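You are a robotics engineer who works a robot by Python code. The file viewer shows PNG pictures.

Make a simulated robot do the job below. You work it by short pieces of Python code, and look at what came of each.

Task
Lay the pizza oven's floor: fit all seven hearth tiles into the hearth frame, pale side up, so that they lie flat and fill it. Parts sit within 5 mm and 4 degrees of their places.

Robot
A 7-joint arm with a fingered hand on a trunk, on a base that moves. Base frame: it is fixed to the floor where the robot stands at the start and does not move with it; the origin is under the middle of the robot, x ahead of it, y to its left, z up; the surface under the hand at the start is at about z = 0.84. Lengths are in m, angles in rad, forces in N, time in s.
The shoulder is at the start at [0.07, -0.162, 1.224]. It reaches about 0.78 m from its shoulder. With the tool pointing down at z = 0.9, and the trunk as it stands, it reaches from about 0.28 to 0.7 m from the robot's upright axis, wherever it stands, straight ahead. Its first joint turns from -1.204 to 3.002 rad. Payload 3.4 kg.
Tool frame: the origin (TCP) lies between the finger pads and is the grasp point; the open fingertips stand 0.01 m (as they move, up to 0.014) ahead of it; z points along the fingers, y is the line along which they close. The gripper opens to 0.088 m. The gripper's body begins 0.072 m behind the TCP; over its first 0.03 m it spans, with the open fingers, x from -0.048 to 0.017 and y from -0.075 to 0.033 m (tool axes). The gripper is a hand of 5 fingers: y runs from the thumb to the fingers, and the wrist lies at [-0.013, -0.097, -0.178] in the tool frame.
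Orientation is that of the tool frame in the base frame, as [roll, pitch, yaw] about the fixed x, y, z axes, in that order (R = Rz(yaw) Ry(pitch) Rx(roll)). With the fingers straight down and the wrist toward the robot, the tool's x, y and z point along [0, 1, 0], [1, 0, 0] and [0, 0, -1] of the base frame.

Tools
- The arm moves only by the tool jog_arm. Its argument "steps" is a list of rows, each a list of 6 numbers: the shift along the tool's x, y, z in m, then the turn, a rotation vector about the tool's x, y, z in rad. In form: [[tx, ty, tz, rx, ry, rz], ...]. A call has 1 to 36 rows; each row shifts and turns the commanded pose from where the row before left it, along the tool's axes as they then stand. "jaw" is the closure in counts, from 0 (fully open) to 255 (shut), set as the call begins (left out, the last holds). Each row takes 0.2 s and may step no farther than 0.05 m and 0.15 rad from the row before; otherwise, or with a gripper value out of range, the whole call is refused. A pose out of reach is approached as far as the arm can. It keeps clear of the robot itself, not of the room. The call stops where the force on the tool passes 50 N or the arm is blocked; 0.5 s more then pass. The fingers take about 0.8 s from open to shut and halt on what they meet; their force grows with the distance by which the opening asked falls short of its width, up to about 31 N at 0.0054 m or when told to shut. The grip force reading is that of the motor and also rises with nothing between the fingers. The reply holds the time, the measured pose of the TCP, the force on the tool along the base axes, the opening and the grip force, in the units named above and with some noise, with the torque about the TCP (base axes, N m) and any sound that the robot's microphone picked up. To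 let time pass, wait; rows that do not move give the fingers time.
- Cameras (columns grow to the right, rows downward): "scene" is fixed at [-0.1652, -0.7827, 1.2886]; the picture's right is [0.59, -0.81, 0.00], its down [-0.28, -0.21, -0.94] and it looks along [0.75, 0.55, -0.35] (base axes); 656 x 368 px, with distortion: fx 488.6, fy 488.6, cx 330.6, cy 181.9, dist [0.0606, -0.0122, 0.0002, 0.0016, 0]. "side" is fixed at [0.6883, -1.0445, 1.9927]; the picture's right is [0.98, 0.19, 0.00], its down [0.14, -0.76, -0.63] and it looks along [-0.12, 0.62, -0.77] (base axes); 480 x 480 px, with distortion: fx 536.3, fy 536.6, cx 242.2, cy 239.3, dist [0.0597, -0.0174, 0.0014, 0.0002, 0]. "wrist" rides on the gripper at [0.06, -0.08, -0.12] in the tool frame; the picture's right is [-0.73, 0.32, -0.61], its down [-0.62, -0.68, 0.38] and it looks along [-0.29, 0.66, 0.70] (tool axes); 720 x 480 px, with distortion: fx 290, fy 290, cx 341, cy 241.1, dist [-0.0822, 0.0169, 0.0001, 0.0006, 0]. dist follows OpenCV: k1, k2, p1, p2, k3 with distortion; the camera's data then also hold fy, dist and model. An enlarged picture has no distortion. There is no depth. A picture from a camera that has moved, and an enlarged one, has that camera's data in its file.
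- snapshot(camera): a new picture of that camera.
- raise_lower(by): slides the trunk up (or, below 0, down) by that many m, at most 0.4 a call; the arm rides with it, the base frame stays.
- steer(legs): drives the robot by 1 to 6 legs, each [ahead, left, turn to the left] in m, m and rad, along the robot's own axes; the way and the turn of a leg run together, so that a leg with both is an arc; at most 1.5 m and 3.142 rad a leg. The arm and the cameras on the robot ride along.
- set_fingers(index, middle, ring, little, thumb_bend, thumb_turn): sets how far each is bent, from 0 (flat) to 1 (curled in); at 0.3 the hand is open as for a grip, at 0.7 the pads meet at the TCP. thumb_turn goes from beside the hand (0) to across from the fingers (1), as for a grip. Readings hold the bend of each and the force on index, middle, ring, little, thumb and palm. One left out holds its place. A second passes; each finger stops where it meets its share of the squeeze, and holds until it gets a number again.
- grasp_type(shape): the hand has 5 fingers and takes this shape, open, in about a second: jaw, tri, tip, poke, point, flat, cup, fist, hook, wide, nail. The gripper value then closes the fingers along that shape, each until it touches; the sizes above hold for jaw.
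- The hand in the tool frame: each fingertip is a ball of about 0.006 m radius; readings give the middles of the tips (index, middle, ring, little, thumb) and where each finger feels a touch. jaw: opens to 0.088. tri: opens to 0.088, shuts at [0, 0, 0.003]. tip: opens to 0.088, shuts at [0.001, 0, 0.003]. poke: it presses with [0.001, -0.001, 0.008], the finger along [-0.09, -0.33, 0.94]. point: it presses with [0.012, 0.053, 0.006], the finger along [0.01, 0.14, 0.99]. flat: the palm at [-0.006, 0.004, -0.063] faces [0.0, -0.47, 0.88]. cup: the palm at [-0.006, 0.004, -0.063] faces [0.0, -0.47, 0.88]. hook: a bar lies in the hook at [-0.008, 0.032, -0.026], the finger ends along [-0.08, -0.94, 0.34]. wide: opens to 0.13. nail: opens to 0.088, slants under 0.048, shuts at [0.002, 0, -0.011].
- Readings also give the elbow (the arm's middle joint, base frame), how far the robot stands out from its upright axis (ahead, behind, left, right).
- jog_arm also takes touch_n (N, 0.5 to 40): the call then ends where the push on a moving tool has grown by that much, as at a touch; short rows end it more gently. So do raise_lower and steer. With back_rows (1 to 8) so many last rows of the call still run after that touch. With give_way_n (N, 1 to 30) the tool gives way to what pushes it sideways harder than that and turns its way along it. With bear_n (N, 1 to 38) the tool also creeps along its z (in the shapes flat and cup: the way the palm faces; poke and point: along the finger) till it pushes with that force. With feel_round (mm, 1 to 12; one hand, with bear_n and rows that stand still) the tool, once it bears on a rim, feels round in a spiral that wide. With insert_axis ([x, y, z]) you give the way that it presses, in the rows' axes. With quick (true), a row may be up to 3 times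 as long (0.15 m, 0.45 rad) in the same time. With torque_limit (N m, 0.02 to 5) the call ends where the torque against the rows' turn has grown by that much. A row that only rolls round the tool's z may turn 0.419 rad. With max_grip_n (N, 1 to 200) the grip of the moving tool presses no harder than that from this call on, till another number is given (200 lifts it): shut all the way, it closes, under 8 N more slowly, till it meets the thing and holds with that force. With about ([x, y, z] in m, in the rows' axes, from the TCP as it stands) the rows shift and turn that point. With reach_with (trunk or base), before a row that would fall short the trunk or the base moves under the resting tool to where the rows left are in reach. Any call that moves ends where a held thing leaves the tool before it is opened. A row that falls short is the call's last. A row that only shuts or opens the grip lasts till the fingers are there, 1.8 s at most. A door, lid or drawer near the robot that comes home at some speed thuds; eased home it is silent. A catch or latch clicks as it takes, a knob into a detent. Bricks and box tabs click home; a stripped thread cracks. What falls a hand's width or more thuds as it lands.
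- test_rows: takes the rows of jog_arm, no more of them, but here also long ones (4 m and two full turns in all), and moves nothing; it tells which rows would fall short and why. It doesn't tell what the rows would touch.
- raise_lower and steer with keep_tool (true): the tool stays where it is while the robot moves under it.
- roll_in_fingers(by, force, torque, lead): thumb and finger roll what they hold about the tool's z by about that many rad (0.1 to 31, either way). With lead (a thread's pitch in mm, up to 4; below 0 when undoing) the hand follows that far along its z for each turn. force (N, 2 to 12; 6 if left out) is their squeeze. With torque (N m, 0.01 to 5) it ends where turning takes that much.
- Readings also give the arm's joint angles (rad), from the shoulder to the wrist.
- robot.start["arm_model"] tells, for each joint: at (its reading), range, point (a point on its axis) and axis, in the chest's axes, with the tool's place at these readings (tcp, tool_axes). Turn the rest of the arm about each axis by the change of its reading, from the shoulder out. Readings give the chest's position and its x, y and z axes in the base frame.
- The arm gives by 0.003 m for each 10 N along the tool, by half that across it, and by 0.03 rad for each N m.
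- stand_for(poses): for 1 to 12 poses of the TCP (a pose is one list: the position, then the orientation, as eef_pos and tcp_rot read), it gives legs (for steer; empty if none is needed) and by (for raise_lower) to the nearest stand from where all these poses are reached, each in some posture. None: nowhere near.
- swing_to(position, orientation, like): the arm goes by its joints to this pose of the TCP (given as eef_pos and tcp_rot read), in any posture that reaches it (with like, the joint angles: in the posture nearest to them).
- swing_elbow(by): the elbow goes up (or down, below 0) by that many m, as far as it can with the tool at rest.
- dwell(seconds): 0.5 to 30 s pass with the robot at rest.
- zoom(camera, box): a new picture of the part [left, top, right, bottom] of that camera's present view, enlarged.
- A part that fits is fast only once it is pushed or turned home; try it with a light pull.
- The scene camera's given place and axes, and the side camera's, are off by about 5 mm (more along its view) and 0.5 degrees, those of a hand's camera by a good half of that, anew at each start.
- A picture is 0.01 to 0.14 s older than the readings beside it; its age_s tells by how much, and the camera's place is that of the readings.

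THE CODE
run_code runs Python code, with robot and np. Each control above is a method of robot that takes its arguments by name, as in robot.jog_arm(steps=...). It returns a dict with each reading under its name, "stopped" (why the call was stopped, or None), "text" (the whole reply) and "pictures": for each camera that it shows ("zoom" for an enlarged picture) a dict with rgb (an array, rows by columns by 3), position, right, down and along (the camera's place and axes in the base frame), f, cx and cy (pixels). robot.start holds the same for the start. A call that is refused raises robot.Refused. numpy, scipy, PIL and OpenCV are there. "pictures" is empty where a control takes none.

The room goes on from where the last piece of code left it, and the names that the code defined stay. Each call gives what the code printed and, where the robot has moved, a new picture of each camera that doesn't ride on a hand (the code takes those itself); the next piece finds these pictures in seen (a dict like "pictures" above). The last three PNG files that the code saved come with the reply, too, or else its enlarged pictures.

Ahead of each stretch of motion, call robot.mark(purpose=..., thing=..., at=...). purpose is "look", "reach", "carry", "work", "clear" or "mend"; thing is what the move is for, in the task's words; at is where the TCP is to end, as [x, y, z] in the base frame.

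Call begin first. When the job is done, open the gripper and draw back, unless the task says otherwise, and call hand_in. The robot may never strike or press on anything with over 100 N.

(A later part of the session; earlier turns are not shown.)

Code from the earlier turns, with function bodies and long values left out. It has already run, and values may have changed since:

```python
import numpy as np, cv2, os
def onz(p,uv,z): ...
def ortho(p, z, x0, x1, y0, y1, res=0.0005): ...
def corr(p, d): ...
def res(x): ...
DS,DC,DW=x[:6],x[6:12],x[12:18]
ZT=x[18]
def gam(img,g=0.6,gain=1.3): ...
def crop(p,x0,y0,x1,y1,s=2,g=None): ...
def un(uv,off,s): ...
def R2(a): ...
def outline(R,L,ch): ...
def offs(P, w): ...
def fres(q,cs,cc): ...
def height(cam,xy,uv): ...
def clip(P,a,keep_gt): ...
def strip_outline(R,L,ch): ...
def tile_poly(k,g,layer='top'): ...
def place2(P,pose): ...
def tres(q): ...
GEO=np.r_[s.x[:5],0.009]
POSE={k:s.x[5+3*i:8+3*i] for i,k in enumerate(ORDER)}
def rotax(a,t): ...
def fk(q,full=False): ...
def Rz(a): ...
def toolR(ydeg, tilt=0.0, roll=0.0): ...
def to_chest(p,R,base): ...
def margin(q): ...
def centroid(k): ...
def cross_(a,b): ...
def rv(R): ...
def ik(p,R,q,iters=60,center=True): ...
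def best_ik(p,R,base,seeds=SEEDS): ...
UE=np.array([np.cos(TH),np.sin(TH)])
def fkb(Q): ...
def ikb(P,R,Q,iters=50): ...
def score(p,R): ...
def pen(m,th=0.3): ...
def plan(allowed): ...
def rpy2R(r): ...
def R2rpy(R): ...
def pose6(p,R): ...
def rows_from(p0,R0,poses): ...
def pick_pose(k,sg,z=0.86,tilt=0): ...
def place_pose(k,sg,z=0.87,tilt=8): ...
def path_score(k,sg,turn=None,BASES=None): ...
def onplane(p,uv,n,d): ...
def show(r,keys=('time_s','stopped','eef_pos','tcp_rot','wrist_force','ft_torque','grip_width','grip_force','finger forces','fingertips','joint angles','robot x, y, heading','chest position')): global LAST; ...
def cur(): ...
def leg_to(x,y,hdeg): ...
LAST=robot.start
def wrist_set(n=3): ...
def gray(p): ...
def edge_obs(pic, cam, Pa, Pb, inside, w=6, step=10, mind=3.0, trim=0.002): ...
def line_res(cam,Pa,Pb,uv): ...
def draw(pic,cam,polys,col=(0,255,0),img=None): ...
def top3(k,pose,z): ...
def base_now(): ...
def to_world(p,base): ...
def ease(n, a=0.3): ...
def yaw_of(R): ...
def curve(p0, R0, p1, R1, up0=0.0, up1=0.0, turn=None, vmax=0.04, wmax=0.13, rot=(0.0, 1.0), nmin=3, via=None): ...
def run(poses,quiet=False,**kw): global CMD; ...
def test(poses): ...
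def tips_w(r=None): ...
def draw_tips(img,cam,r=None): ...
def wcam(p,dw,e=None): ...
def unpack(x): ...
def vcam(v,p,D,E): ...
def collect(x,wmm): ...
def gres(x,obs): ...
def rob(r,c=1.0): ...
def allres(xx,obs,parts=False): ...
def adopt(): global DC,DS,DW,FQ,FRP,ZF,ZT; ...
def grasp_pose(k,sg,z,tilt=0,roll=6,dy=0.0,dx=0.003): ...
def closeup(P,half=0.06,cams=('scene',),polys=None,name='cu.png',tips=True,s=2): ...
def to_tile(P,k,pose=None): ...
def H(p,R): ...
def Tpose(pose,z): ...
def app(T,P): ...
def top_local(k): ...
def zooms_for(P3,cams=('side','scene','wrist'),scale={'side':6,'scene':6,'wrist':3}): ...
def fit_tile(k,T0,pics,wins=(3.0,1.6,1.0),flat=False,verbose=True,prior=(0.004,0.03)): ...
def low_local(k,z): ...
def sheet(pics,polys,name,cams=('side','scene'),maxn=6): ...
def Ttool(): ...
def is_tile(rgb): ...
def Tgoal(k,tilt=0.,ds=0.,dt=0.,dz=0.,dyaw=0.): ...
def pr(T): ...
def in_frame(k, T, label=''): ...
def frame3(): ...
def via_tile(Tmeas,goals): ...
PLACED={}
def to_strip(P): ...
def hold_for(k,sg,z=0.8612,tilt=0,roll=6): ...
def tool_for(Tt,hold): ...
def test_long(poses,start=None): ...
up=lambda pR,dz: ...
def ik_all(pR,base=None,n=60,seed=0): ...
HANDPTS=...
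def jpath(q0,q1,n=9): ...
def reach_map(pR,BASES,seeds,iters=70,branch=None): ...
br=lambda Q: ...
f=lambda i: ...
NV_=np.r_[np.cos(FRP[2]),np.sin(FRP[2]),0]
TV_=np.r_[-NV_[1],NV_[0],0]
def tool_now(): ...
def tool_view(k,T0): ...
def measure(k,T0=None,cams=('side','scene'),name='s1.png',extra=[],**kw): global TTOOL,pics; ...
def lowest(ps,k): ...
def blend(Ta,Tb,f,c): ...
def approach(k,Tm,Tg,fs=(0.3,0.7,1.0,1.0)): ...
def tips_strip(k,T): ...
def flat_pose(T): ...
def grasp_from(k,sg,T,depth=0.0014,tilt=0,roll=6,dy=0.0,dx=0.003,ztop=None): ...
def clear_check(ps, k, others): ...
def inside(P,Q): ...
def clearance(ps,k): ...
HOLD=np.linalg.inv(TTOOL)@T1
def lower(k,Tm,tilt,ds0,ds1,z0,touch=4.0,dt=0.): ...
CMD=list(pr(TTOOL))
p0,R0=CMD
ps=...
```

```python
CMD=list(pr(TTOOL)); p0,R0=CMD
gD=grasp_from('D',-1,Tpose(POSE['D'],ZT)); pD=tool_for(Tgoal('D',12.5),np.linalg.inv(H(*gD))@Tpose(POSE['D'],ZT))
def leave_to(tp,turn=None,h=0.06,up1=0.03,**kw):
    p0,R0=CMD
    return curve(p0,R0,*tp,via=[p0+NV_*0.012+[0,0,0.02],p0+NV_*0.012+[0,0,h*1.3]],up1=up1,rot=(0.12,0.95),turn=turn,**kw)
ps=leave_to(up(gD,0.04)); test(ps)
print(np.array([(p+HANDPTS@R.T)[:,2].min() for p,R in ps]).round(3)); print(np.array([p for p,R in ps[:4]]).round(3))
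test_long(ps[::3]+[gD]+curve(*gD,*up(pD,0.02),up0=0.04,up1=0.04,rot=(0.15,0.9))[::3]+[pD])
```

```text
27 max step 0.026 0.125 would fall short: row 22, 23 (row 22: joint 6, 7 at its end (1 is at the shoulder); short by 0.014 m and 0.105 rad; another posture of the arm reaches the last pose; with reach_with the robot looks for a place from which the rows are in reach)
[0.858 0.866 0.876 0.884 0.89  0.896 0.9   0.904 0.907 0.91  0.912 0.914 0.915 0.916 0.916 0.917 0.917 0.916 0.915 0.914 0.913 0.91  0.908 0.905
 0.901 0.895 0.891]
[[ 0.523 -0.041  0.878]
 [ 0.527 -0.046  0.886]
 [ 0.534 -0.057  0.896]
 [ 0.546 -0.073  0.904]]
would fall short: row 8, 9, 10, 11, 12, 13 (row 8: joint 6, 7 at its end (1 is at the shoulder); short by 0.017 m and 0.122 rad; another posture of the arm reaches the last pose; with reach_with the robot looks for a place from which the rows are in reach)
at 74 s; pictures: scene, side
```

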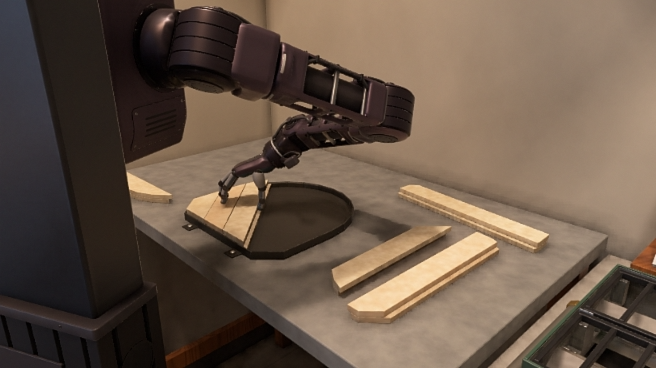

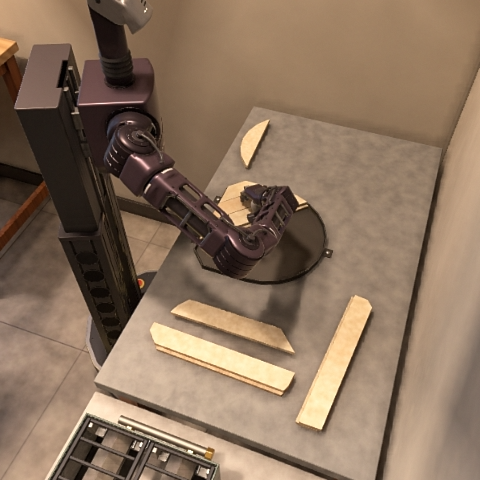

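```python
a=ik_all(up(gD,0.09))
psU=curve(p0,R0,[0.56,-0.09,0.955],toolR(yaw_of(R0)-8,-6,4),via=[p0+NV_*0.010+[0,0,0.012],p0+NV_*0.012+[0,0,0.05]],rot=(0.2,1.0),vmax=0.03); test(psU)
qa,e=ik(*to_chest(*psU[-1],base_now()),np.array(LAST['joint angles']),30,False); print(qa,e)
for q_,_,_ in a[:2]: print(q_); jpath(qa,q_,7)
```

```text
[ 1.39  1.38 -1.7   1.48 -2.05  0.74 -2.17] 0.68 elbow [ 0.46 -0.51  1.21]
    [ 1.37  1.38 -1.68  1.48  1.09 -0.74  0.96] 0.67 elbow [ 0.46 -0.51  1.2 ]
    [ 0.94  1.36 -1.14  1.48 -2.1   0.83 -2.25] 0.58 elbow [ 0.46 -0.51  1.18]
    [ 0.9   1.36 -1.09  1.48  1.04 -0.84  0.89] 0.57 elbow [ 0.46 -0.51  1.18]
    [ 1.7   0.15  2.09  1.48 -1.   -0.9  -1.4 ] 0.47 elbow [ 0.61 -0.23  1.25]
    [1.72 0.16 2.11 1.48 2.13 0.88 1.72] 0.45 elbow [ 0.61 -0.23  1.25]
5 max step 0.027 0.076 every row is in reach
[ 1.3089  0.9669 -1.6157  2.0105 -1.1539  0.9462  2.1511] 6.383400019737771e-10
[ 1.3946  1.3761 -1.7044  1.484  -2.049   0.7354 -2.1741]
0.0 [ 0.56  -0.09   0.955] low 0.94 elbow [ 0.55 -0.42  1.17] z [-0.11  0.06 -0.99] y [-0.48  0.87  0.1 ]
0.17 [ 0.647 -0.121  0.938] low 0.919 elbow [ 0.54 -0.44  1.18] z [ 0.38  0.25 -0.89] y [-0.78  0.6  -0.17]
0.33 [ 0.72  -0.161  0.94 ] low 0.904 elbow [ 0.52 -0.45  1.18] z [ 0.62  0.48 -0.62] y [-0.76  0.19 -0.62]
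0.5 [ 0.769 -0.208  0.95 ] low 0.905 elbow [ 0.51 -0.47  1.19] z [ 0.56  0.7  -0.45] y [-0.36 -0.28 -0.89]
0.67 [ 0.795 -0.267  0.954] low 0.908 elbow [ 0.5  -0.48  1.2 ] z [ 0.33  0.77 -0.54] y [ 0.21 -0.62 -0.76]
0.83 [ 0.805 -0.343  0.951] low 0.919 elbow [ 0.48 -0.49  1.2 ] z [ 0.12  0.58 -0.81] y [ 0.7  -0.63 -0.35]
1.0 [ 0.806 -0.44   0.951] low 0.941 elbow [ 0.46 -0.51  1.21] z [ 0.03  0.1  -0.99] y [ 0.96 -0.29 -0.  ]
[ 1.3718  1.3767 -1.6762  1.4838  1.0908 -0.7399  0.9632]
0.0 [ 0.56  -0.09   0.955] low 0.94 elbow [ 0.55 -0.42  1.17] z [-0.11  0.06 -0.99] y [-0.48  0.87  0.1 ]
0.17 [ 0.608 -0.061  0.995] low 0.967 elbow [ 0.54 -0.44  1.18] z [-0.13  0.39 -0.91] y [-0.18  0.9   0.4 ]
0.33 [ 0.694 -0.071  1.028] low 0.993 elbow [ 0.52 -0.45  1.18] z [ 0.05  0.58 -0.81] y [0.18 0.8  0.58]
0.5 [ 0.788 -0.133  1.039] low 1.002 elbow [ 0.51 -0.47  1.19] z [ 0.29  0.55 -0.78] y [0.52 0.59 0.62]
0.67 [ 0.85  -0.238  1.023] low 0.99 elbow [ 0.5  -0.48  1.19] z [ 0.41  0.36 -0.83] y [0.79 0.3  0.53]
0.83 [ 0.855 -0.352  0.988] low 0.963 elbow [ 0.48 -0.49  1.2 ] z [ 0.31  0.16 -0.94] y [ 0.95 -0.01  0.31]
1.0 [ 0.806 -0.44   0.951] low 0.941 elbow [ 0.46 -0.51  1.2 ] z [ 0.03  0.1  -0.99] y [ 0.96 -0.29 -0.  ]
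at 74 s; pictures: scene, side
```

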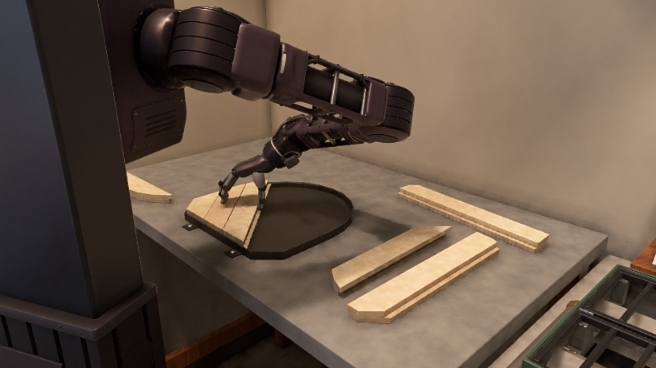

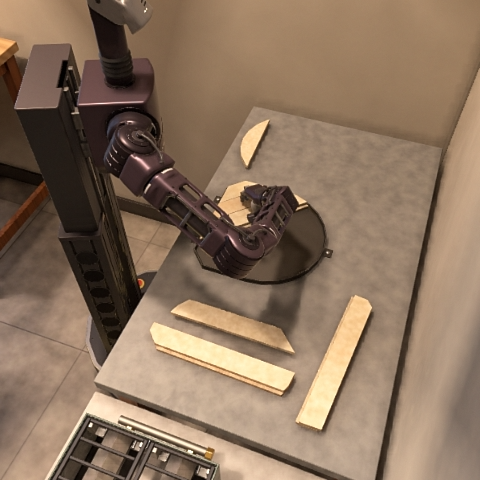

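```python
psU=curve(p0,R0,p0+NV_*0.02+[0,0,0.045],R0,via=[p0+NV_*0.010+[0,0,0.012]],vmax=0.025); test(psU)
robot.mark(purpose='clear',thing='third hearth tile',at=[float(v) for v in psU[-1][0]])
r=run(psU,quiet=True)
tp=up(gD,0.06); qb,e=ik(*to_chest(*tp,base_now()),a[1][0],30); jpath(np.array(r['joint angles']),qb,7)
robot.mark(purpose='reach',thing='fourth hearth tile',at=[float(v) for v in gD[0]])
def swing(tp,q):
    global CMD
    r=robot.swing_to(position=[float(v) for v in tp[0]],orientation=[float(v) for v in R2rpy(tp[1])],like=[float(v) for v in q]); show(r,('time_s','stopped','eef_pos','wrist_force','joint angles','chest position'))
    CMD=[tp[0].copy(),tp[1]]; Tn=tool_now()[0]; print((Tn[:3,3]-CMD[0])*1000,np.degrees(rv(Tn[:3,:3]@CMD[1].T)))
swing(tp,qb)
test_long([gD]+curve(*gD,*up(pD,0.02),up0=0.04,up1=0.04,rot=(0.15,0.9))[::2]+[pD])
Tw,Tt=tool_view('D',Tpose(POSE['D'],ZT))
PLACED['B']=measure('B',Tgoal('B',ds=-0.001),extra=[frame3()[1]],wins=(3,1.5,1.0))
```

```text
3 max step 0.02 0.0 every row is in reach
time_s 75.5
stopped None
eef_pos [0.5364, -0.0559, 0.9189]
wrist_force [-0.1, -0.4, -0.4]
grip_width 0.0643
joint angles [1.161, 0.841, -1.587, 1.909, -1.094, 0.925, 1.941]
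* joints allow a turn about the tool's z of [0.524, -5.585]
rows 3 err mm [ 2.8  0.3 -0.7] err deg [ 0.08  0.1  -0.1 ]
0.0 [ 0.536 -0.054  0.919] low 0.899 elbow [ 0.56 -0.39  1.13] z [-0.18  0.14 -0.97] y [-0.58  0.78  0.22]
0.17 [ 0.594 -0.035  0.953] low 0.923 elbow [ 0.55 -0.41  1.15] z [-0.17  0.41 -0.89] y [-0.25  0.86  0.44]
0.33 [ 0.684 -0.052  0.977] low 0.942 elbow [ 0.54 -0.43  1.16] z [ 0.01  0.56 -0.83] y [0.15 0.82 0.56]
0.5 [ 0.778 -0.118  0.983] low 0.948 elbow [ 0.52 -0.45  1.17] z [ 0.23  0.53 -0.82] y [0.52 0.65 0.56]
0.67 [ 0.839 -0.224  0.97 ] low 0.94 elbow [ 0.51 -0.47  1.18] z [ 0.34  0.35 -0.87] y [0.81 0.37 0.46]
0.83 [ 0.848 -0.343  0.946] low 0.923 elbow [ 0.49 -0.49  1.19] z [ 0.26  0.16 -0.95] y [0.96 0.03 0.27]
1.0 [ 0.806 -0.44   0.921] low 0.911 elbow [ 0.47 -0.5   1.2 ] z [ 0.03  0.1  -0.99] y [ 0.96 -0.29  0.  ]
time_s 79.0
stopped None
eef_pos [0.8056, -0.4391, 0.92]
wrist_force [-0.6, -0.1, 0.3]
joint angles [1.223, 1.342, -1.593, 1.45, 1.021, -0.681, 1.018]
chest position [0.1926, -0.1059, 1.2265]
[0.5348 0.3874 0.346 ] [-0.155  -0.1402  0.2222]
every row is in reach
D shift mm [-0.41 -1.14  0.21] turn deg [-0.   -0.03 -0.04] sd [0.23 0.61 0.42] [0.15 0.17 0.09]
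   wrist 396 median |res| mm 0.09 edges [1, 2, 3, 4, 5, 6]
tool [ 0.8065 -0.4392  0.9212] tips in tile frame (s from faces, t, z from top) mm
[[13.4 13.  13.4 14.9 13.3]
 [-8.1  7.  21.4 34.5 -2. ]
 [55.9 54.9 56.5 65.5 55.9]]
B shift mm [-0.47  0.28  0.24] turn deg [ 0.06 -0.25 -0.19] sd [0.06 0.14 0.09] [0.02 0.11 0.02]
   side 151 median |res| mm 0.02 edges [0, 1, 2, 3, 4]
   scene 160 median |res| mm 0.02 edges [0, 1, 2, 3, 4]
 B low edge off (s,t,z) mm [-1.48  0.19  0.35] pitch/tilt/yaw deg [ 0.06 -0.25 -0.19]
at 79 s; pictures: scene, side, s1.png
```

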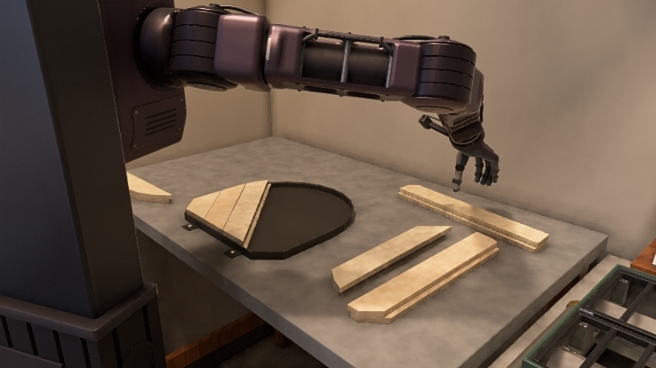

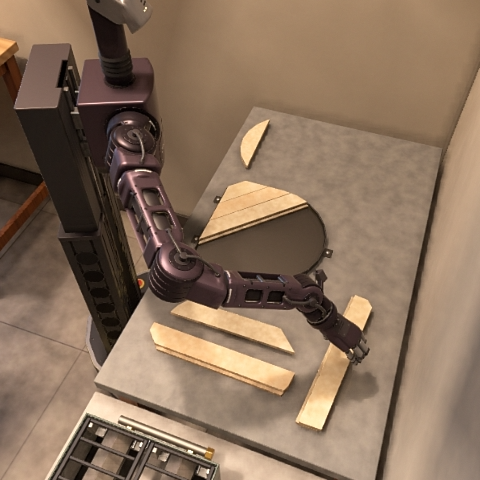

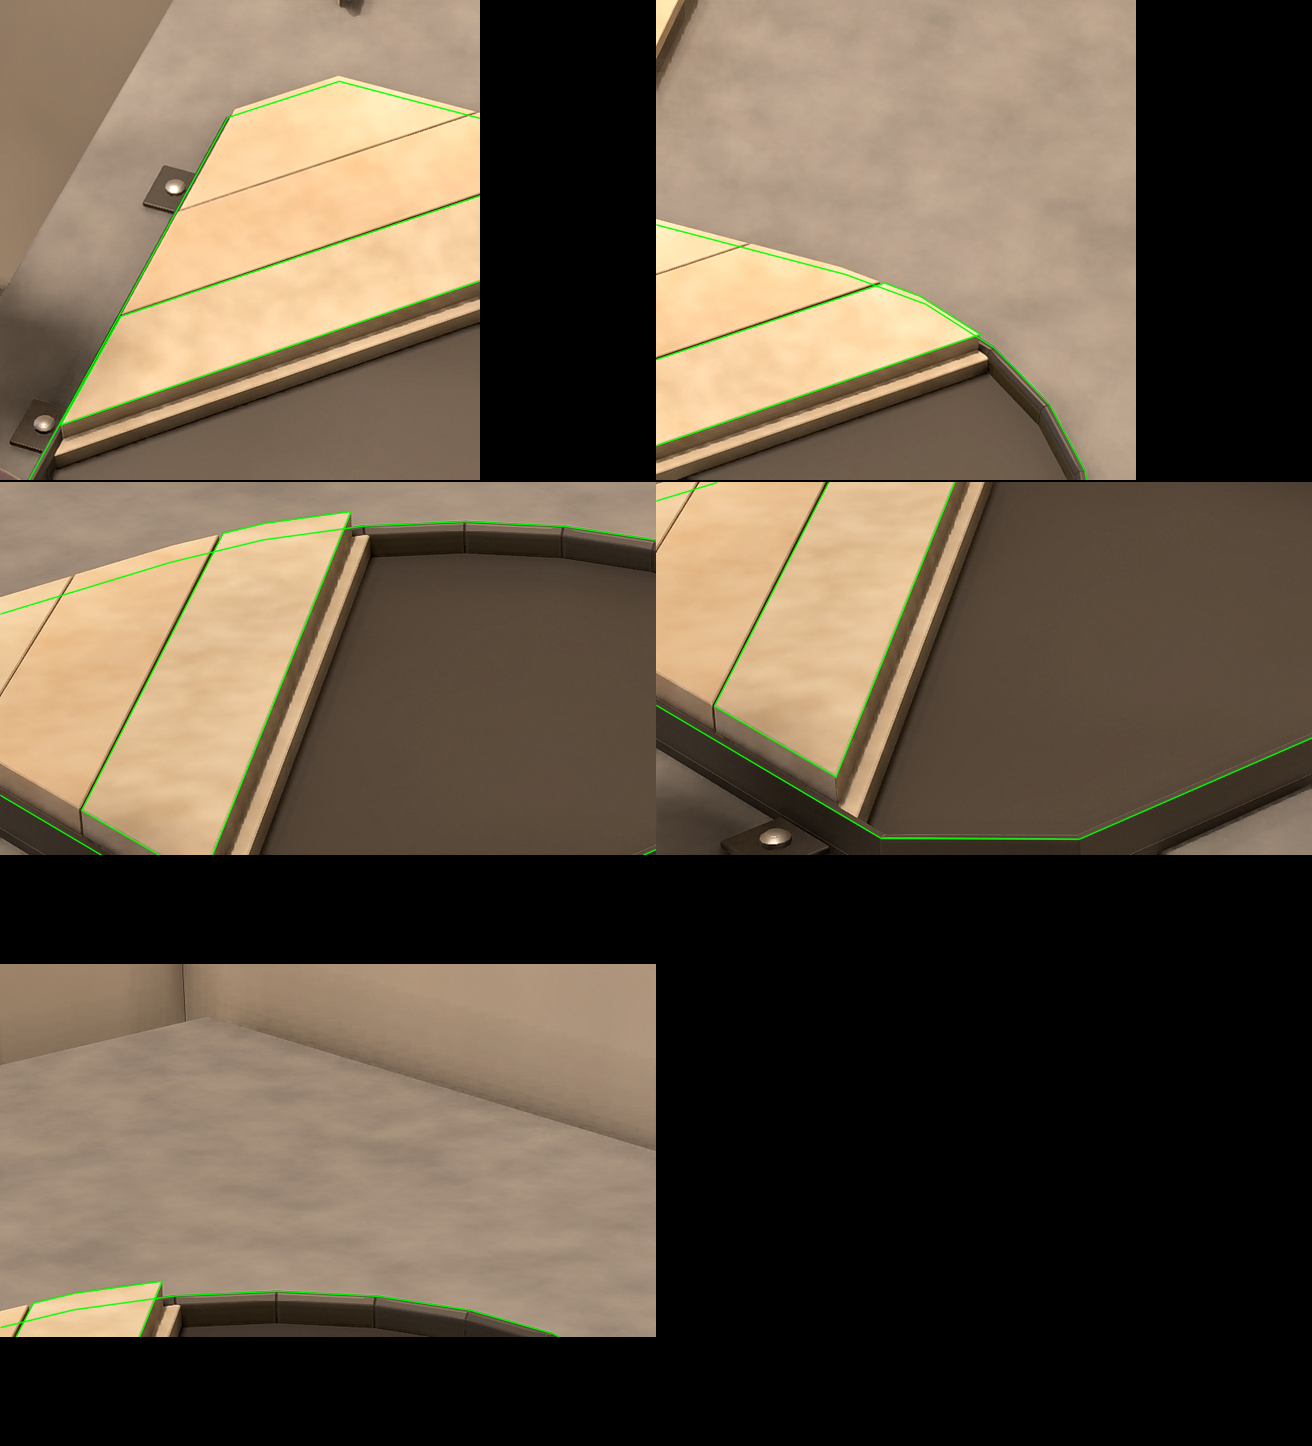

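```python
def descend(k,sg,Tw,Tt,**kw):
    g=grasp_from(k,sg,Tw,**kw); tp=pr(H(*g)@np.linalg.inv(Tt)@H(*CMD)); tp=(CMD[0]+g[0]-Tt[:3,3],g[1])
    ps=curve(*CMD,*tp,up1=min(0.05,0.5*(CMD[0][2]-tp[0][2])),vmax=0.025); ps=ps[:-1]+[up(tp,0.0008),tp]
    r=run(ps,quiet=True)
    Tw,Tt=tool_view(k,Tw); w=grasp_from(k,sg,Tw,**kw)[0]-Tt[:3,3]; print('wanted',w)
    return Tw,Tt,w
Tw,Tt,w=descend('D',-1,Tw,Tt,dx=0.002)
cu=closeup(Tt[:3,3],0.05,('scene',),[top3('D',POSE['D'],ZT)],tips=False)
```

```text
time_s 80.5
stopped None
eef_pos [0.8066, -0.4393, 0.8618]
wrist_force [-0.5, 0.7, -0.7]
grip_width 0.0643
joint angles [1.091, 1.251, -1.613, 1.318, 0.942, -0.532, 1.105]
* joints allow a turn about the tool's z of [1.571, -0.175]
rows 5 err mm [0.7 0.6 1.1] err deg [-0.04 -0.2   0.05]
D shift mm [ 0.63  0.38 -0.24] turn deg [-0.   -0.01 -0.03] sd [0.25 0.78 0.34] [0.15 0.17 0.1 ]
   wrist 372 median |res| mm 0.04 edges [1, 2, 3, 4, 5, 6]
tool [ 0.8065 -0.4391  0.8612] tips in tile frame (s from faces, t, z from top) mm
[[14.  13.7 14.1 15.6 12.6]
 [-8.6  6.5 20.9 34.  -2.4]
 [-3.8 -4.8 -3.2  5.8 -3.9]]
wanted [-0.0008 -0.0006 -0.0004]
at 80 s; pictures: scene, side, cu_scene.png
```

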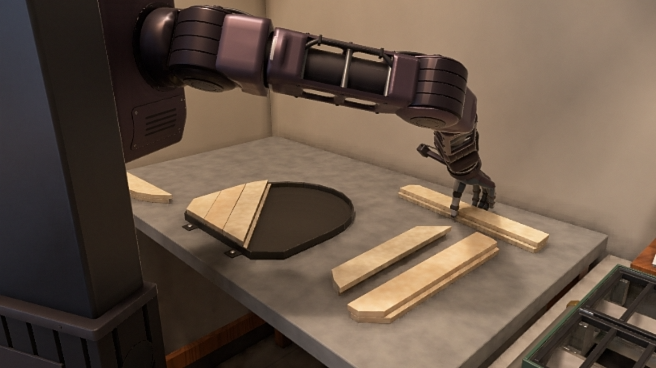

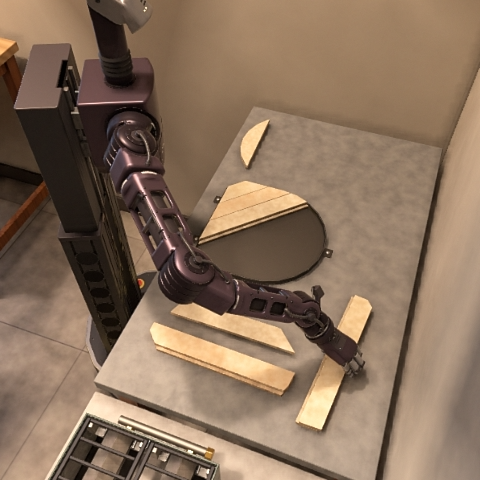

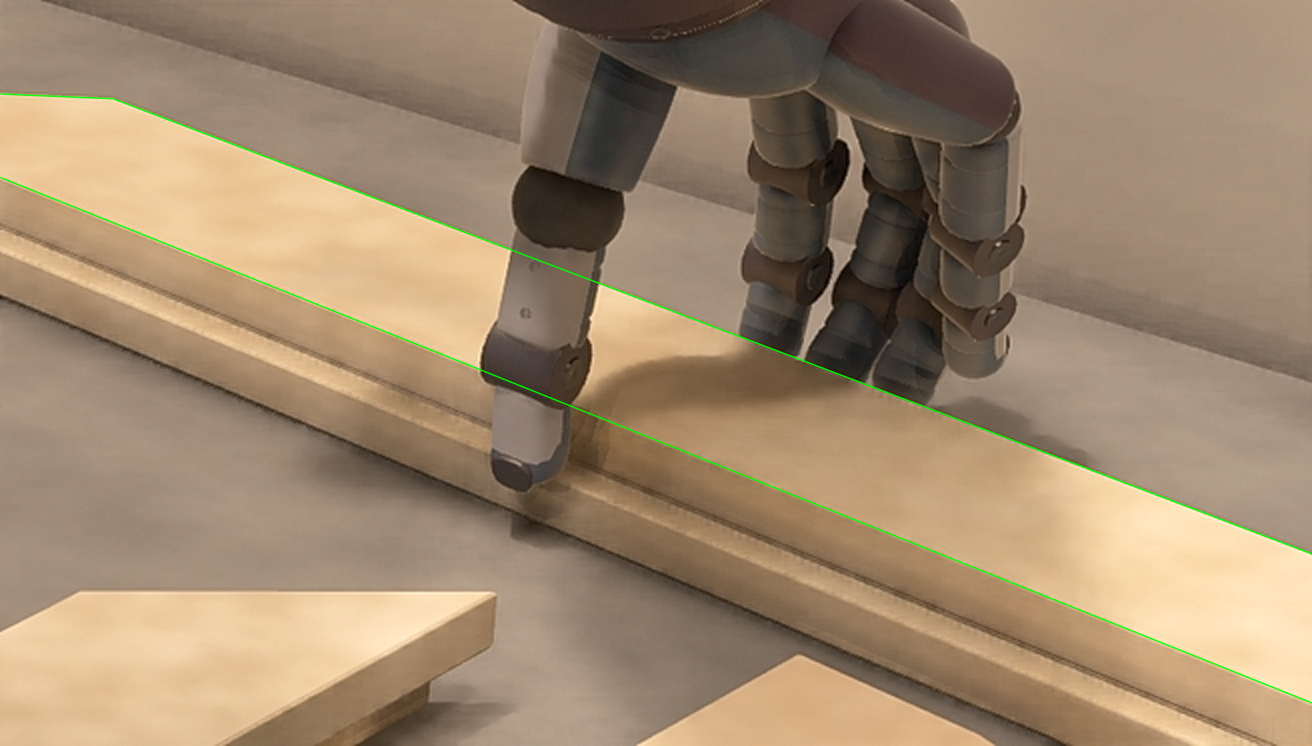

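```python
def grip_lift(k,name,Tw,Tt,dzc=0.):
    global HOLD
    r=run([up(CMD,dzc)]*4,jaw=255)
    HOLD=np.linalg.inv(H([0,0,dzc],np.eye(3))@Tt)@Tw
    tc=app(np.linalg.inv(HOLD),np.array([t for t in LAST['touch'] if t])); print(tc.round(4), tile_poly(k,GEO)[:,0].min(),tile_poly(k,GEO)[:,0].max())
    ff=r['finger forces']; assert ff[4]>20 and ff[0]>8
    assert tc[0,2]<-0.002 and tc[-1,2]<-0.002
    robot.mark(purpose='carry',thing=name,at=[float(v) for v in tool_for(Tgoal(k,12.5),HOLD)[0]])
    p0,R0=CMD
    r=run([(p0+[0,0,dz],R0) for dz in (0.002,0.007,0.013,0.018)])
    T1=measure(k,wins=(7,4,2,1.0),prior=(0.005,0.06))
    HOLD=np.linalg.inv(TTOOL)@T1
    return T1
T1=grip_lift('D','fourth hearth tile',Tw,Tt,-0.0003)
```

```text
time_s 82.4
stopped None
eef_pos [0.8065, -0.439, 0.8618]
tcp_rot [3.138, -0.104, 1.287]
wrist_force [0.1, -0.2, 0.8]
ft_torque [-0.01, 0.06, 0.13]
grip_width 0.037
grip_force 31.0
finger forces [15.9, 9.4, 3.7, 0.0, 29.7, 0.1]
fingertips [[0.0048, 0.0273, 0.0034], [-0.0088, 0.0278, 0.002], [-0.0241, 0.0277, 0.0002], [-0.0354, 0.0319, -0.0091], [-0.0004, -0.0284, 0.0027]]
joint angles [1.091, 1.251, -1.614, 1.318, 0.948, -0.532, 1.1]
robot x, y, heading [0.1887, -0.1062, 0.264]
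chest position [0.1926, -0.1058, 1.2265]
* mean force [0.31, -0.18, -0.15]
* touch [[0.0044, 0.025, 0.0031], [-0.01, 0.0244, 0.0026], [-0.0247, 0.0256, 0.0], None, [-0.0001, -0.0248, 0.0031]]
* joints allow a turn about the tool's z of [1.571, -0.175]
rows 4 err mm [0.6 0.9 1.4] err deg [-0.1  -0.18  0.34]
[[-0.0455 -0.0269 -0.0038]
 [-0.0449 -0.0126 -0.0048]
 [-0.0462  0.0023 -0.0037]
 [ 0.0043 -0.0222 -0.0045]] -0.044552259153295734 0.004771420088286307
time_s 84.2
stopped None
eef_pos [0.8065, -0.4413, 0.8785]
tcp_rot [3.138, -0.106, 1.285]
wrist_force [0.2, -0.3, -7.1]
ft_torque [0.01, -0.02, 0.02]
grip_width 0.0353
grip_force 31.1
finger forces [15.9, 9.5, 4.1, 0.0, 29.7, 0.0]
fingertips [[0.0048, 0.0273, 0.0034], [-0.0088, 0.0278, 0.002], [-0.0234, 0.0279, 0.0005], [-0.0354, 0.0319, -0.0091], [-0.0004, -0.0284, 0.0027]]
joint angles [1.121, 1.285, -1.597, 1.367, 0.962, -0.579, 1.079]
robot x, y, heading [0.1887, -0.1062, 0.264]
chest position [0.1942, -0.1073, 1.2258]
* touch [[0.0055, 0.0247, 0.0028], [-0.009, 0.025, 0.0028], [-0.0231, 0.0238, 0.0008], None, [0.0, -0.0257, 0.0034]]
* joints allow a turn about the tool's z of [1.745, -0.175]
rows 4 err mm [ 0.6 -1.4  0.1] err deg [ 0.01 -0.22  0.22]
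D shift mm [ 1.66 -0.27 -2.42] turn deg [-0.25  1.09 -0.99] sd [0.05 0.07 0.05] [0.02 0.1  0.02]
   side 234 median |res| mm 0.18 edges [1, 2, 3, 4, 5, 6]
   scene 177 median |res| mm 0.04 edges [1, 2, 3, 4, 5, 6]
 D low edge off (s,t,z) mm [372.83 -14.67  12.  ] pitch/tilt/yaw deg [  -0.22    1.06 -142.67]
at 84 s; pictures: scene, side, s1.png
```

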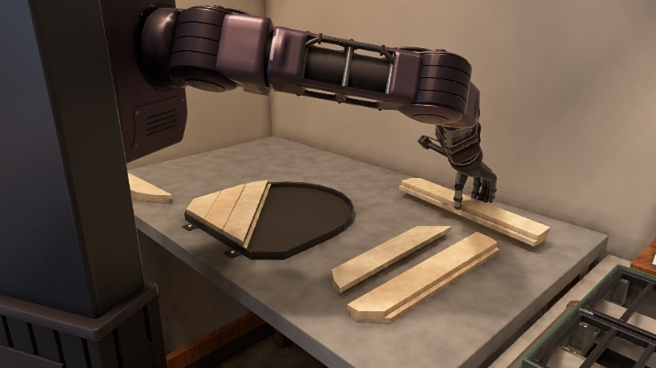

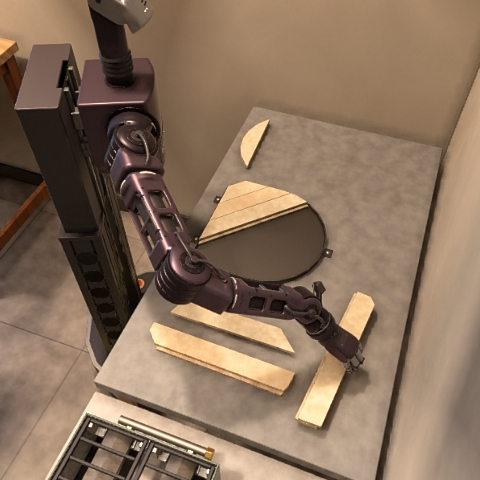

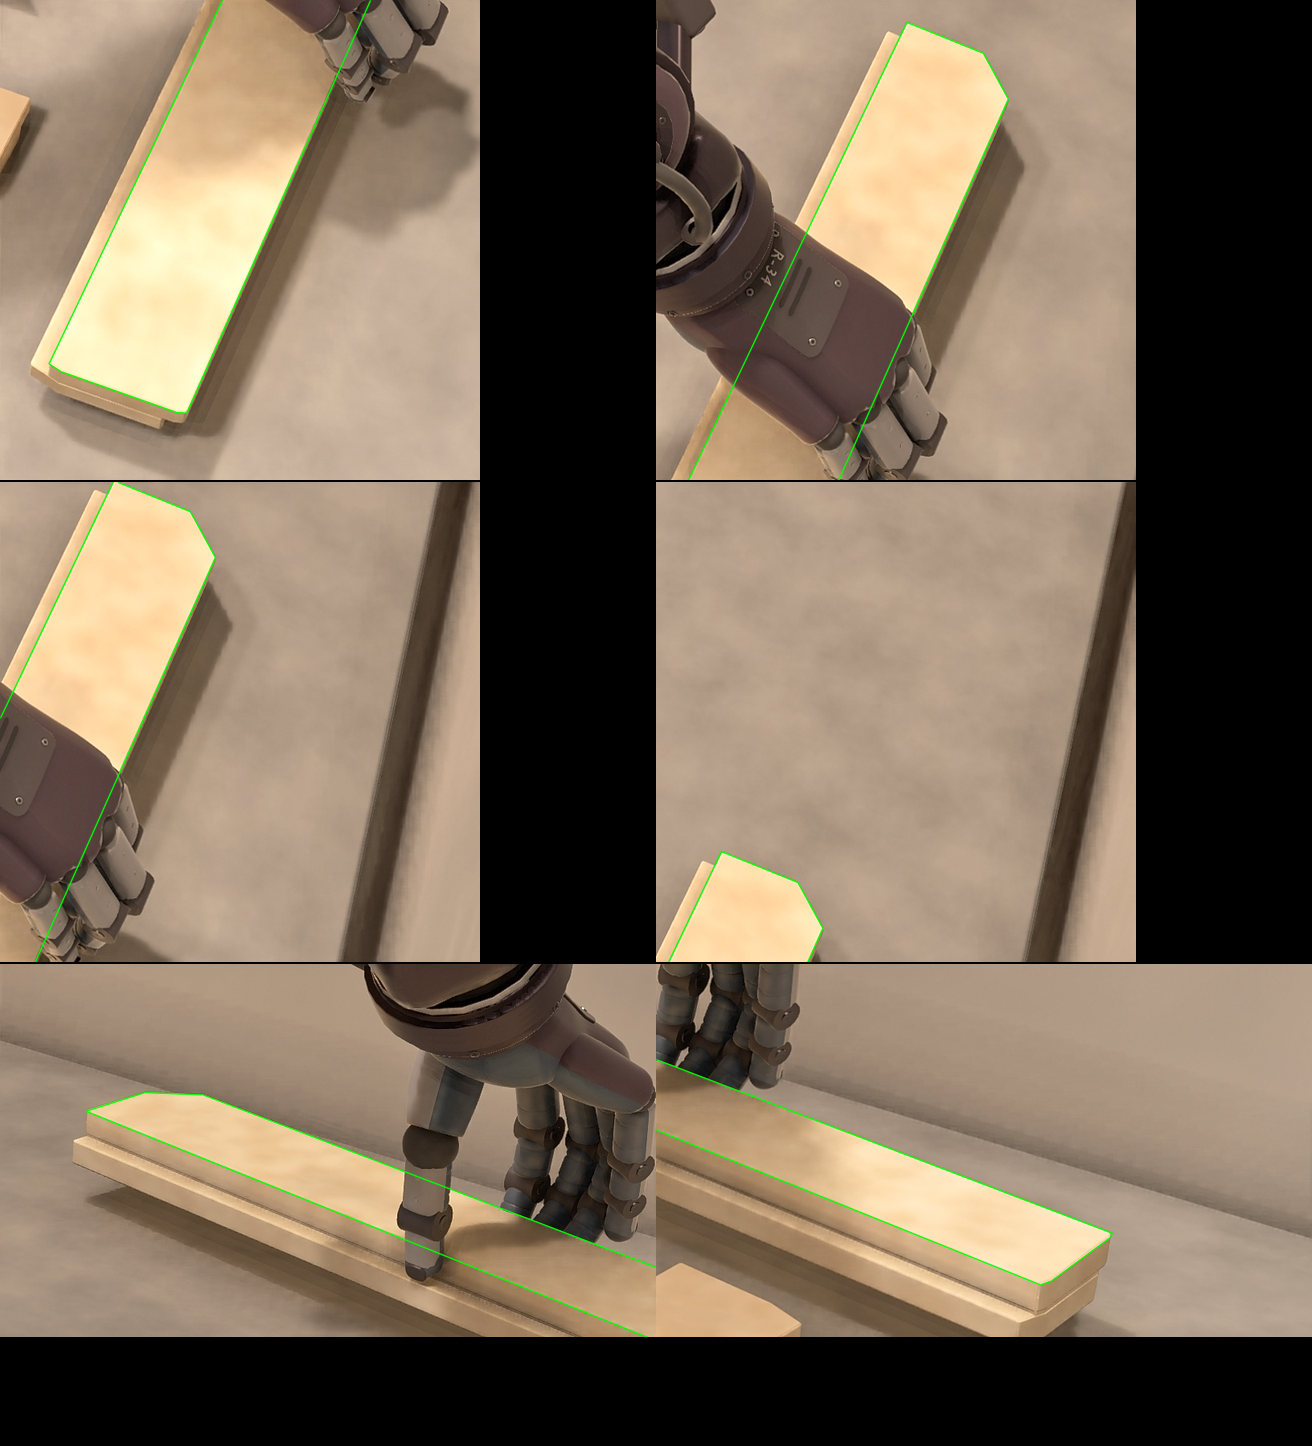

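```python
Tw,Tt=tool_view('D',T1)
tp=tool_for(Tgoal('D',12.5,ds=0.0,dz=0.02),HOLD); print(tp[0],yaw_of(tp[1]))
ps=curve(*CMD,*tp,up0=0.045,up1=0.04,rot=(0.2,0.92),vmax=0.03,wmax=0.125); test(ps)
print(clearance(ps,'D')); print(np.array([(app(H(*p)@HOLD,low_local('D',-0.02))[:,:2]@UE).max() for p in ps]).round(3))
print('wall u',onplane(corr(robot.start['pictures']['side'],DS),[(443,160),(385,470)],np.array([0,0,1.]),0.84))
```

```text
D shift mm [-0.95  0.13  1.22] turn deg [ 0.02 -0.04 -0.04] sd [0.3  0.82 0.42] [0.15 0.17 0.11]
   wrist 365 median |res| mm 0.12 edges [1, 3, 4, 5, 6]
tool [ 0.8081 -0.4408  0.8798] tips in tile frame (s from faces, t, z from top) mm
[[ 3.3  4.1  4.5  8.9  3. ]
 [-8.5  5.2 19.9 32.7 -1.9]
 [-3.5 -3.5 -3.4  4.9 -2.6]]
[ 0.5554 -0.0979  0.8939] 126.3589222933504
30 max step 0.024 0.121 every row is in reach
[17. 24. 33. 41. 47. 52. 35. 37. 45. 46. 47. 47. 47. 48. 47. 47. 47. 46. 43. 41. 40. 40. 38. 37. 34. 30. 26. 18. 12.  9.]
[0.908 0.908 0.904 0.895 0.878 0.85  0.836 0.84  0.844 0.848 0.852 0.854 0.855 0.854 0.852 0.847 0.84  0.831 0.822 0.812 0.801 0.789 0.775 0.76
 0.745 0.731 0.719 0.712 0.711 0.711]
wall u [[ 1.0091  0.4852  0.84  ]
 [ 1.0142 -0.4972  0.84  ]]
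at 84 s; pictures: scene, side, 464_zoom.png, 465_zoom.png, 466_zoom.png
```

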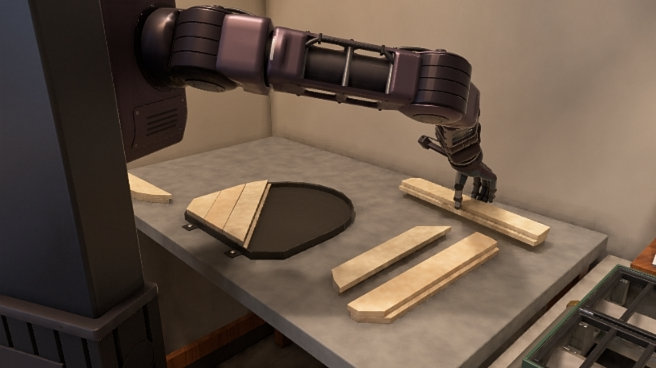

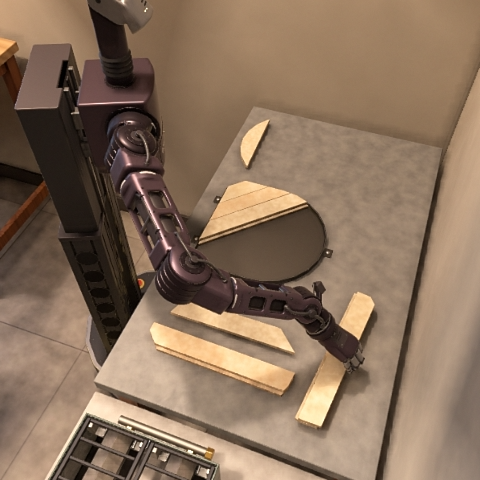

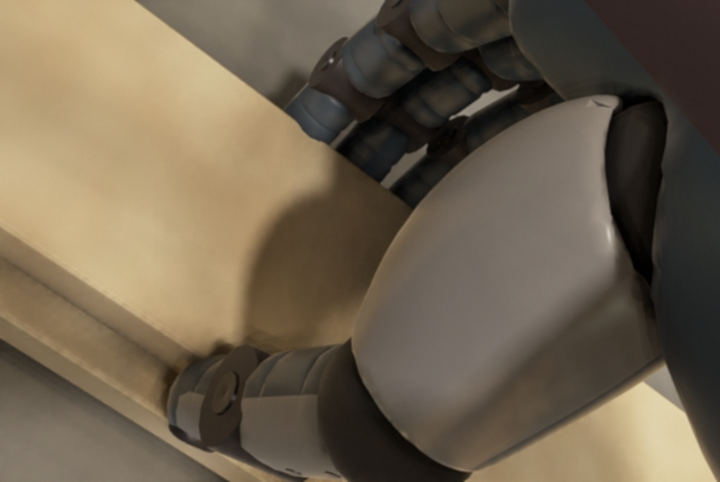

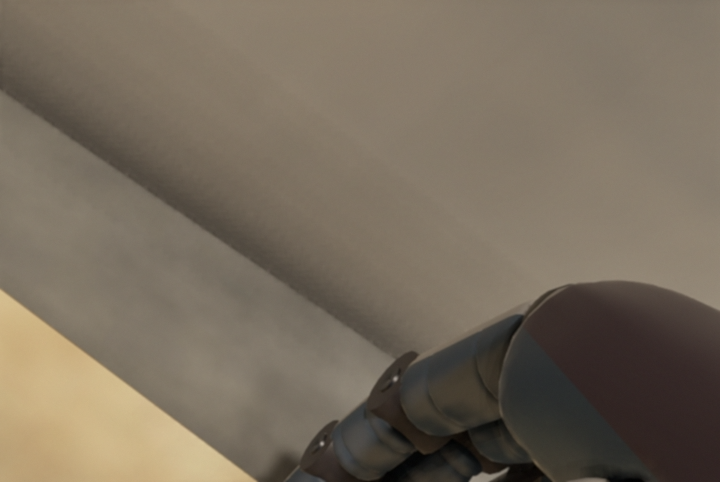

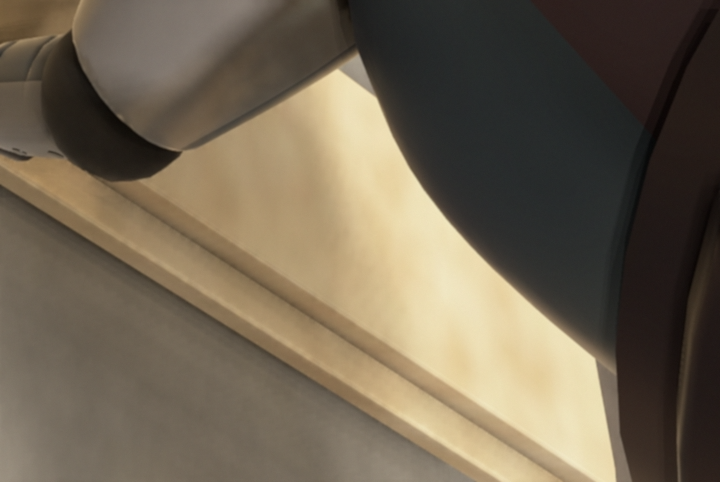

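```python
r=run(ps)
T1=measure('D',wins=(9,5,2.5,1.0),prior=(0.005,0.06),extra=[frame3()[1]])
```

```text
time_s 91.2
stopped None
eef_pos [0.5561, -0.0982, 0.8953]
tcp_rot [2.935, -0.092, -2.487]
wrist_force [0.1, 0.3, -6.9]
ft_torque [-0.04, 0.04, -0.01]
grip_width 0.0349
grip_force 31.2
finger forces [16.0, 9.1, 3.8, 0.0, 30.5, 0.0]
fingertips [[0.0048, 0.0273, 0.0034], [-0.0088, 0.0278, 0.002], [-0.0234, 0.0279, 0.0005], [-0.0354, 0.0319, -0.0091], [-0.0021, -0.0286, 0.0036]]
joint angles [1.134, 0.902, -1.604, 1.806, 2.11, -1.009, -1.356]
robot x, y, heading [0.1887, -0.1062, 0.264]
chest position [0.1931, -0.1062, 1.2238]
* touch [[0.0046, 0.0245, 0.003], [-0.0091, 0.0244, 0.0033], [-0.023, 0.024, 0.0001], None, [-0.0005, -0.0248, 0.0033]]
* joints allow a turn about the tool's z of [0.698, -2.443]
rows 30 err mm [ 0.7 -0.3  1.4] err deg [0.12 0.06 0.04]
D shift mm [-1.49  2.79  0.59] turn deg [-0.08 -0.92  0.95] sd [0.06 0.21 0.17] [0.04 0.31 0.03]
   side 39 median |res| mm 0.1 edges [1, 2, 3, 6]
   scene 100 median |res| mm 0.09 edges [1, 3, 4, 5, 6]
 D low edge off (s,t,z) mm [-0.37  2.18 22.42] pitch/tilt/yaw deg [ 0.3  11.69  0.92]
at 91 s; pictures: scene, side, s1.png
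```

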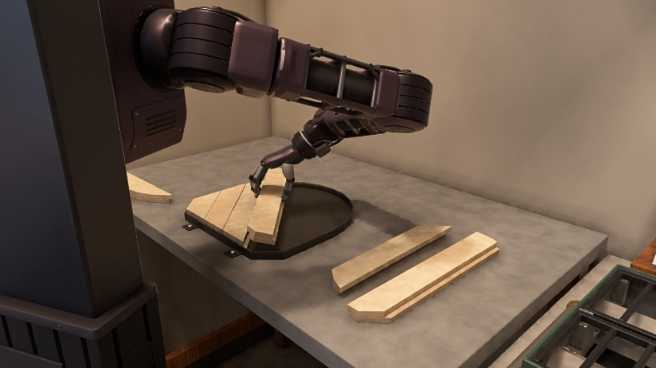

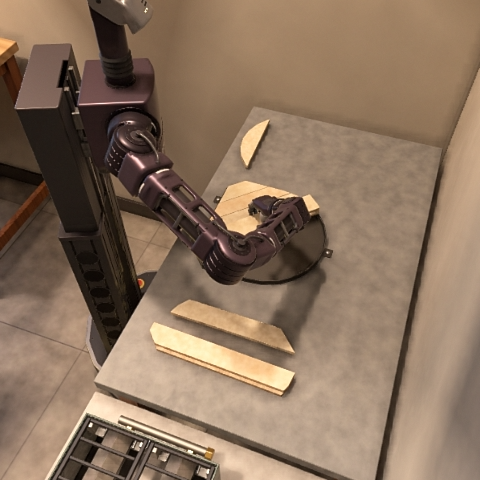

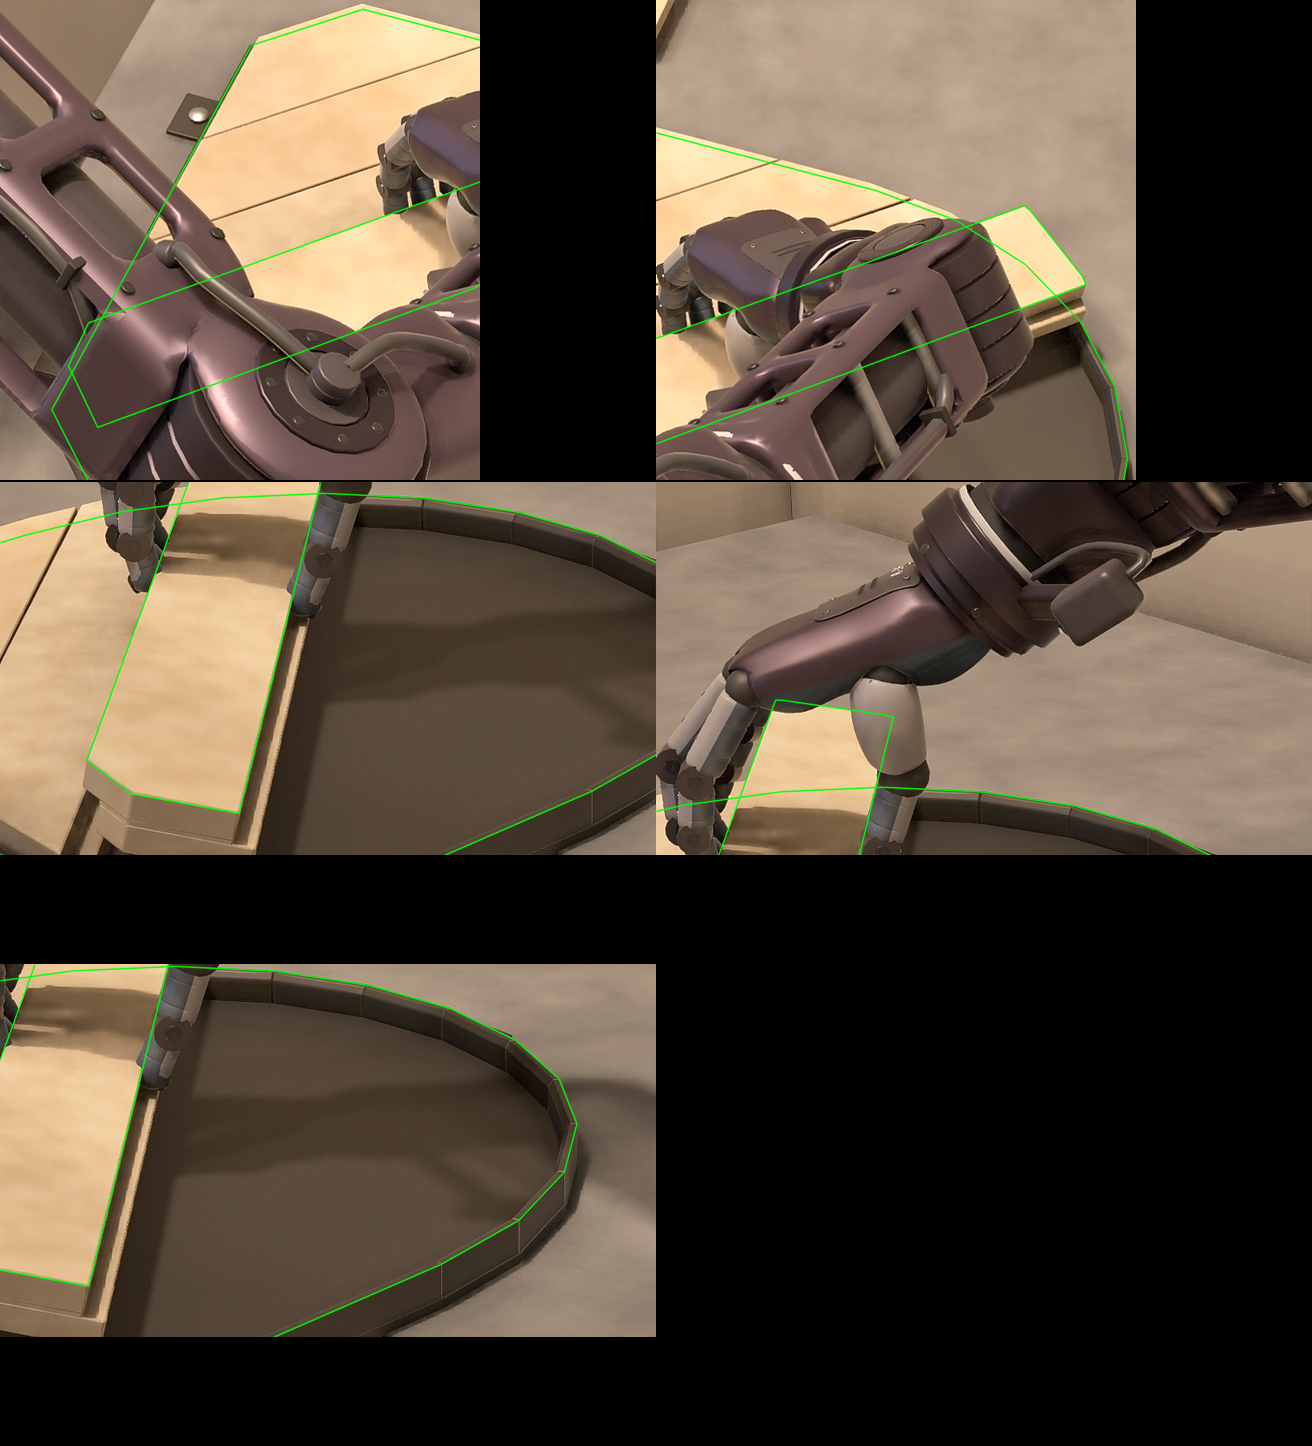

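```python
HOLD=np.linalg.inv(TTOOL)@T1
ps=approach('D',T1,Tgoal('D',12.0,ds=-0.0003,dt=-0.0002,dz=0.0142)); test(ps)
r=run(ps,quiet=True)
T1=measure('D',wins=(4,2,1.0),extra=[frame3()[1]])
```

```text
4 max step 0.003 0.007 every row is in reach
time_s 92.1
stopped None
eef_pos [0.5542, -0.1004, 0.885]
wrist_force [0.5, 0.0, -6.9]
grip_width 0.0348
joint angles [1.112, 0.902, -1.606, 1.792, 2.108, -0.995, -1.372]
* touch [[0.0053, 0.0245, 0.0032], [-0.0088, 0.0231, 0.0021], [-0.0235, 0.0238, 0.0002], None, [0.0007, -0.0245, 0.003]]
* joints allow a turn about the tool's z of [0.698, -2.443]
rows 4 err mm [ 0.2 -1.4 -0.8] err deg [ 0.15 -0.13  0.24]
D shift mm [ 1.05 -1.07  0.36] turn deg [ 0.12  0.06 -0.86] sd [0.08 0.21 0.19] [0.04 0.36 0.03]
   side 38 median |res| mm 0.09 edges [1, 2, 3, 6]
   scene 65 median |res| mm 0.16 edges [1, 3, 4, 5, 6]
 D low edge off (s,t,z) mm [-0.02 -1.23 14.02] pitch/tilt/yaw deg [ 0.01 11.95 -0.53]
at 92 s; pictures: scene, side, s1.png
```

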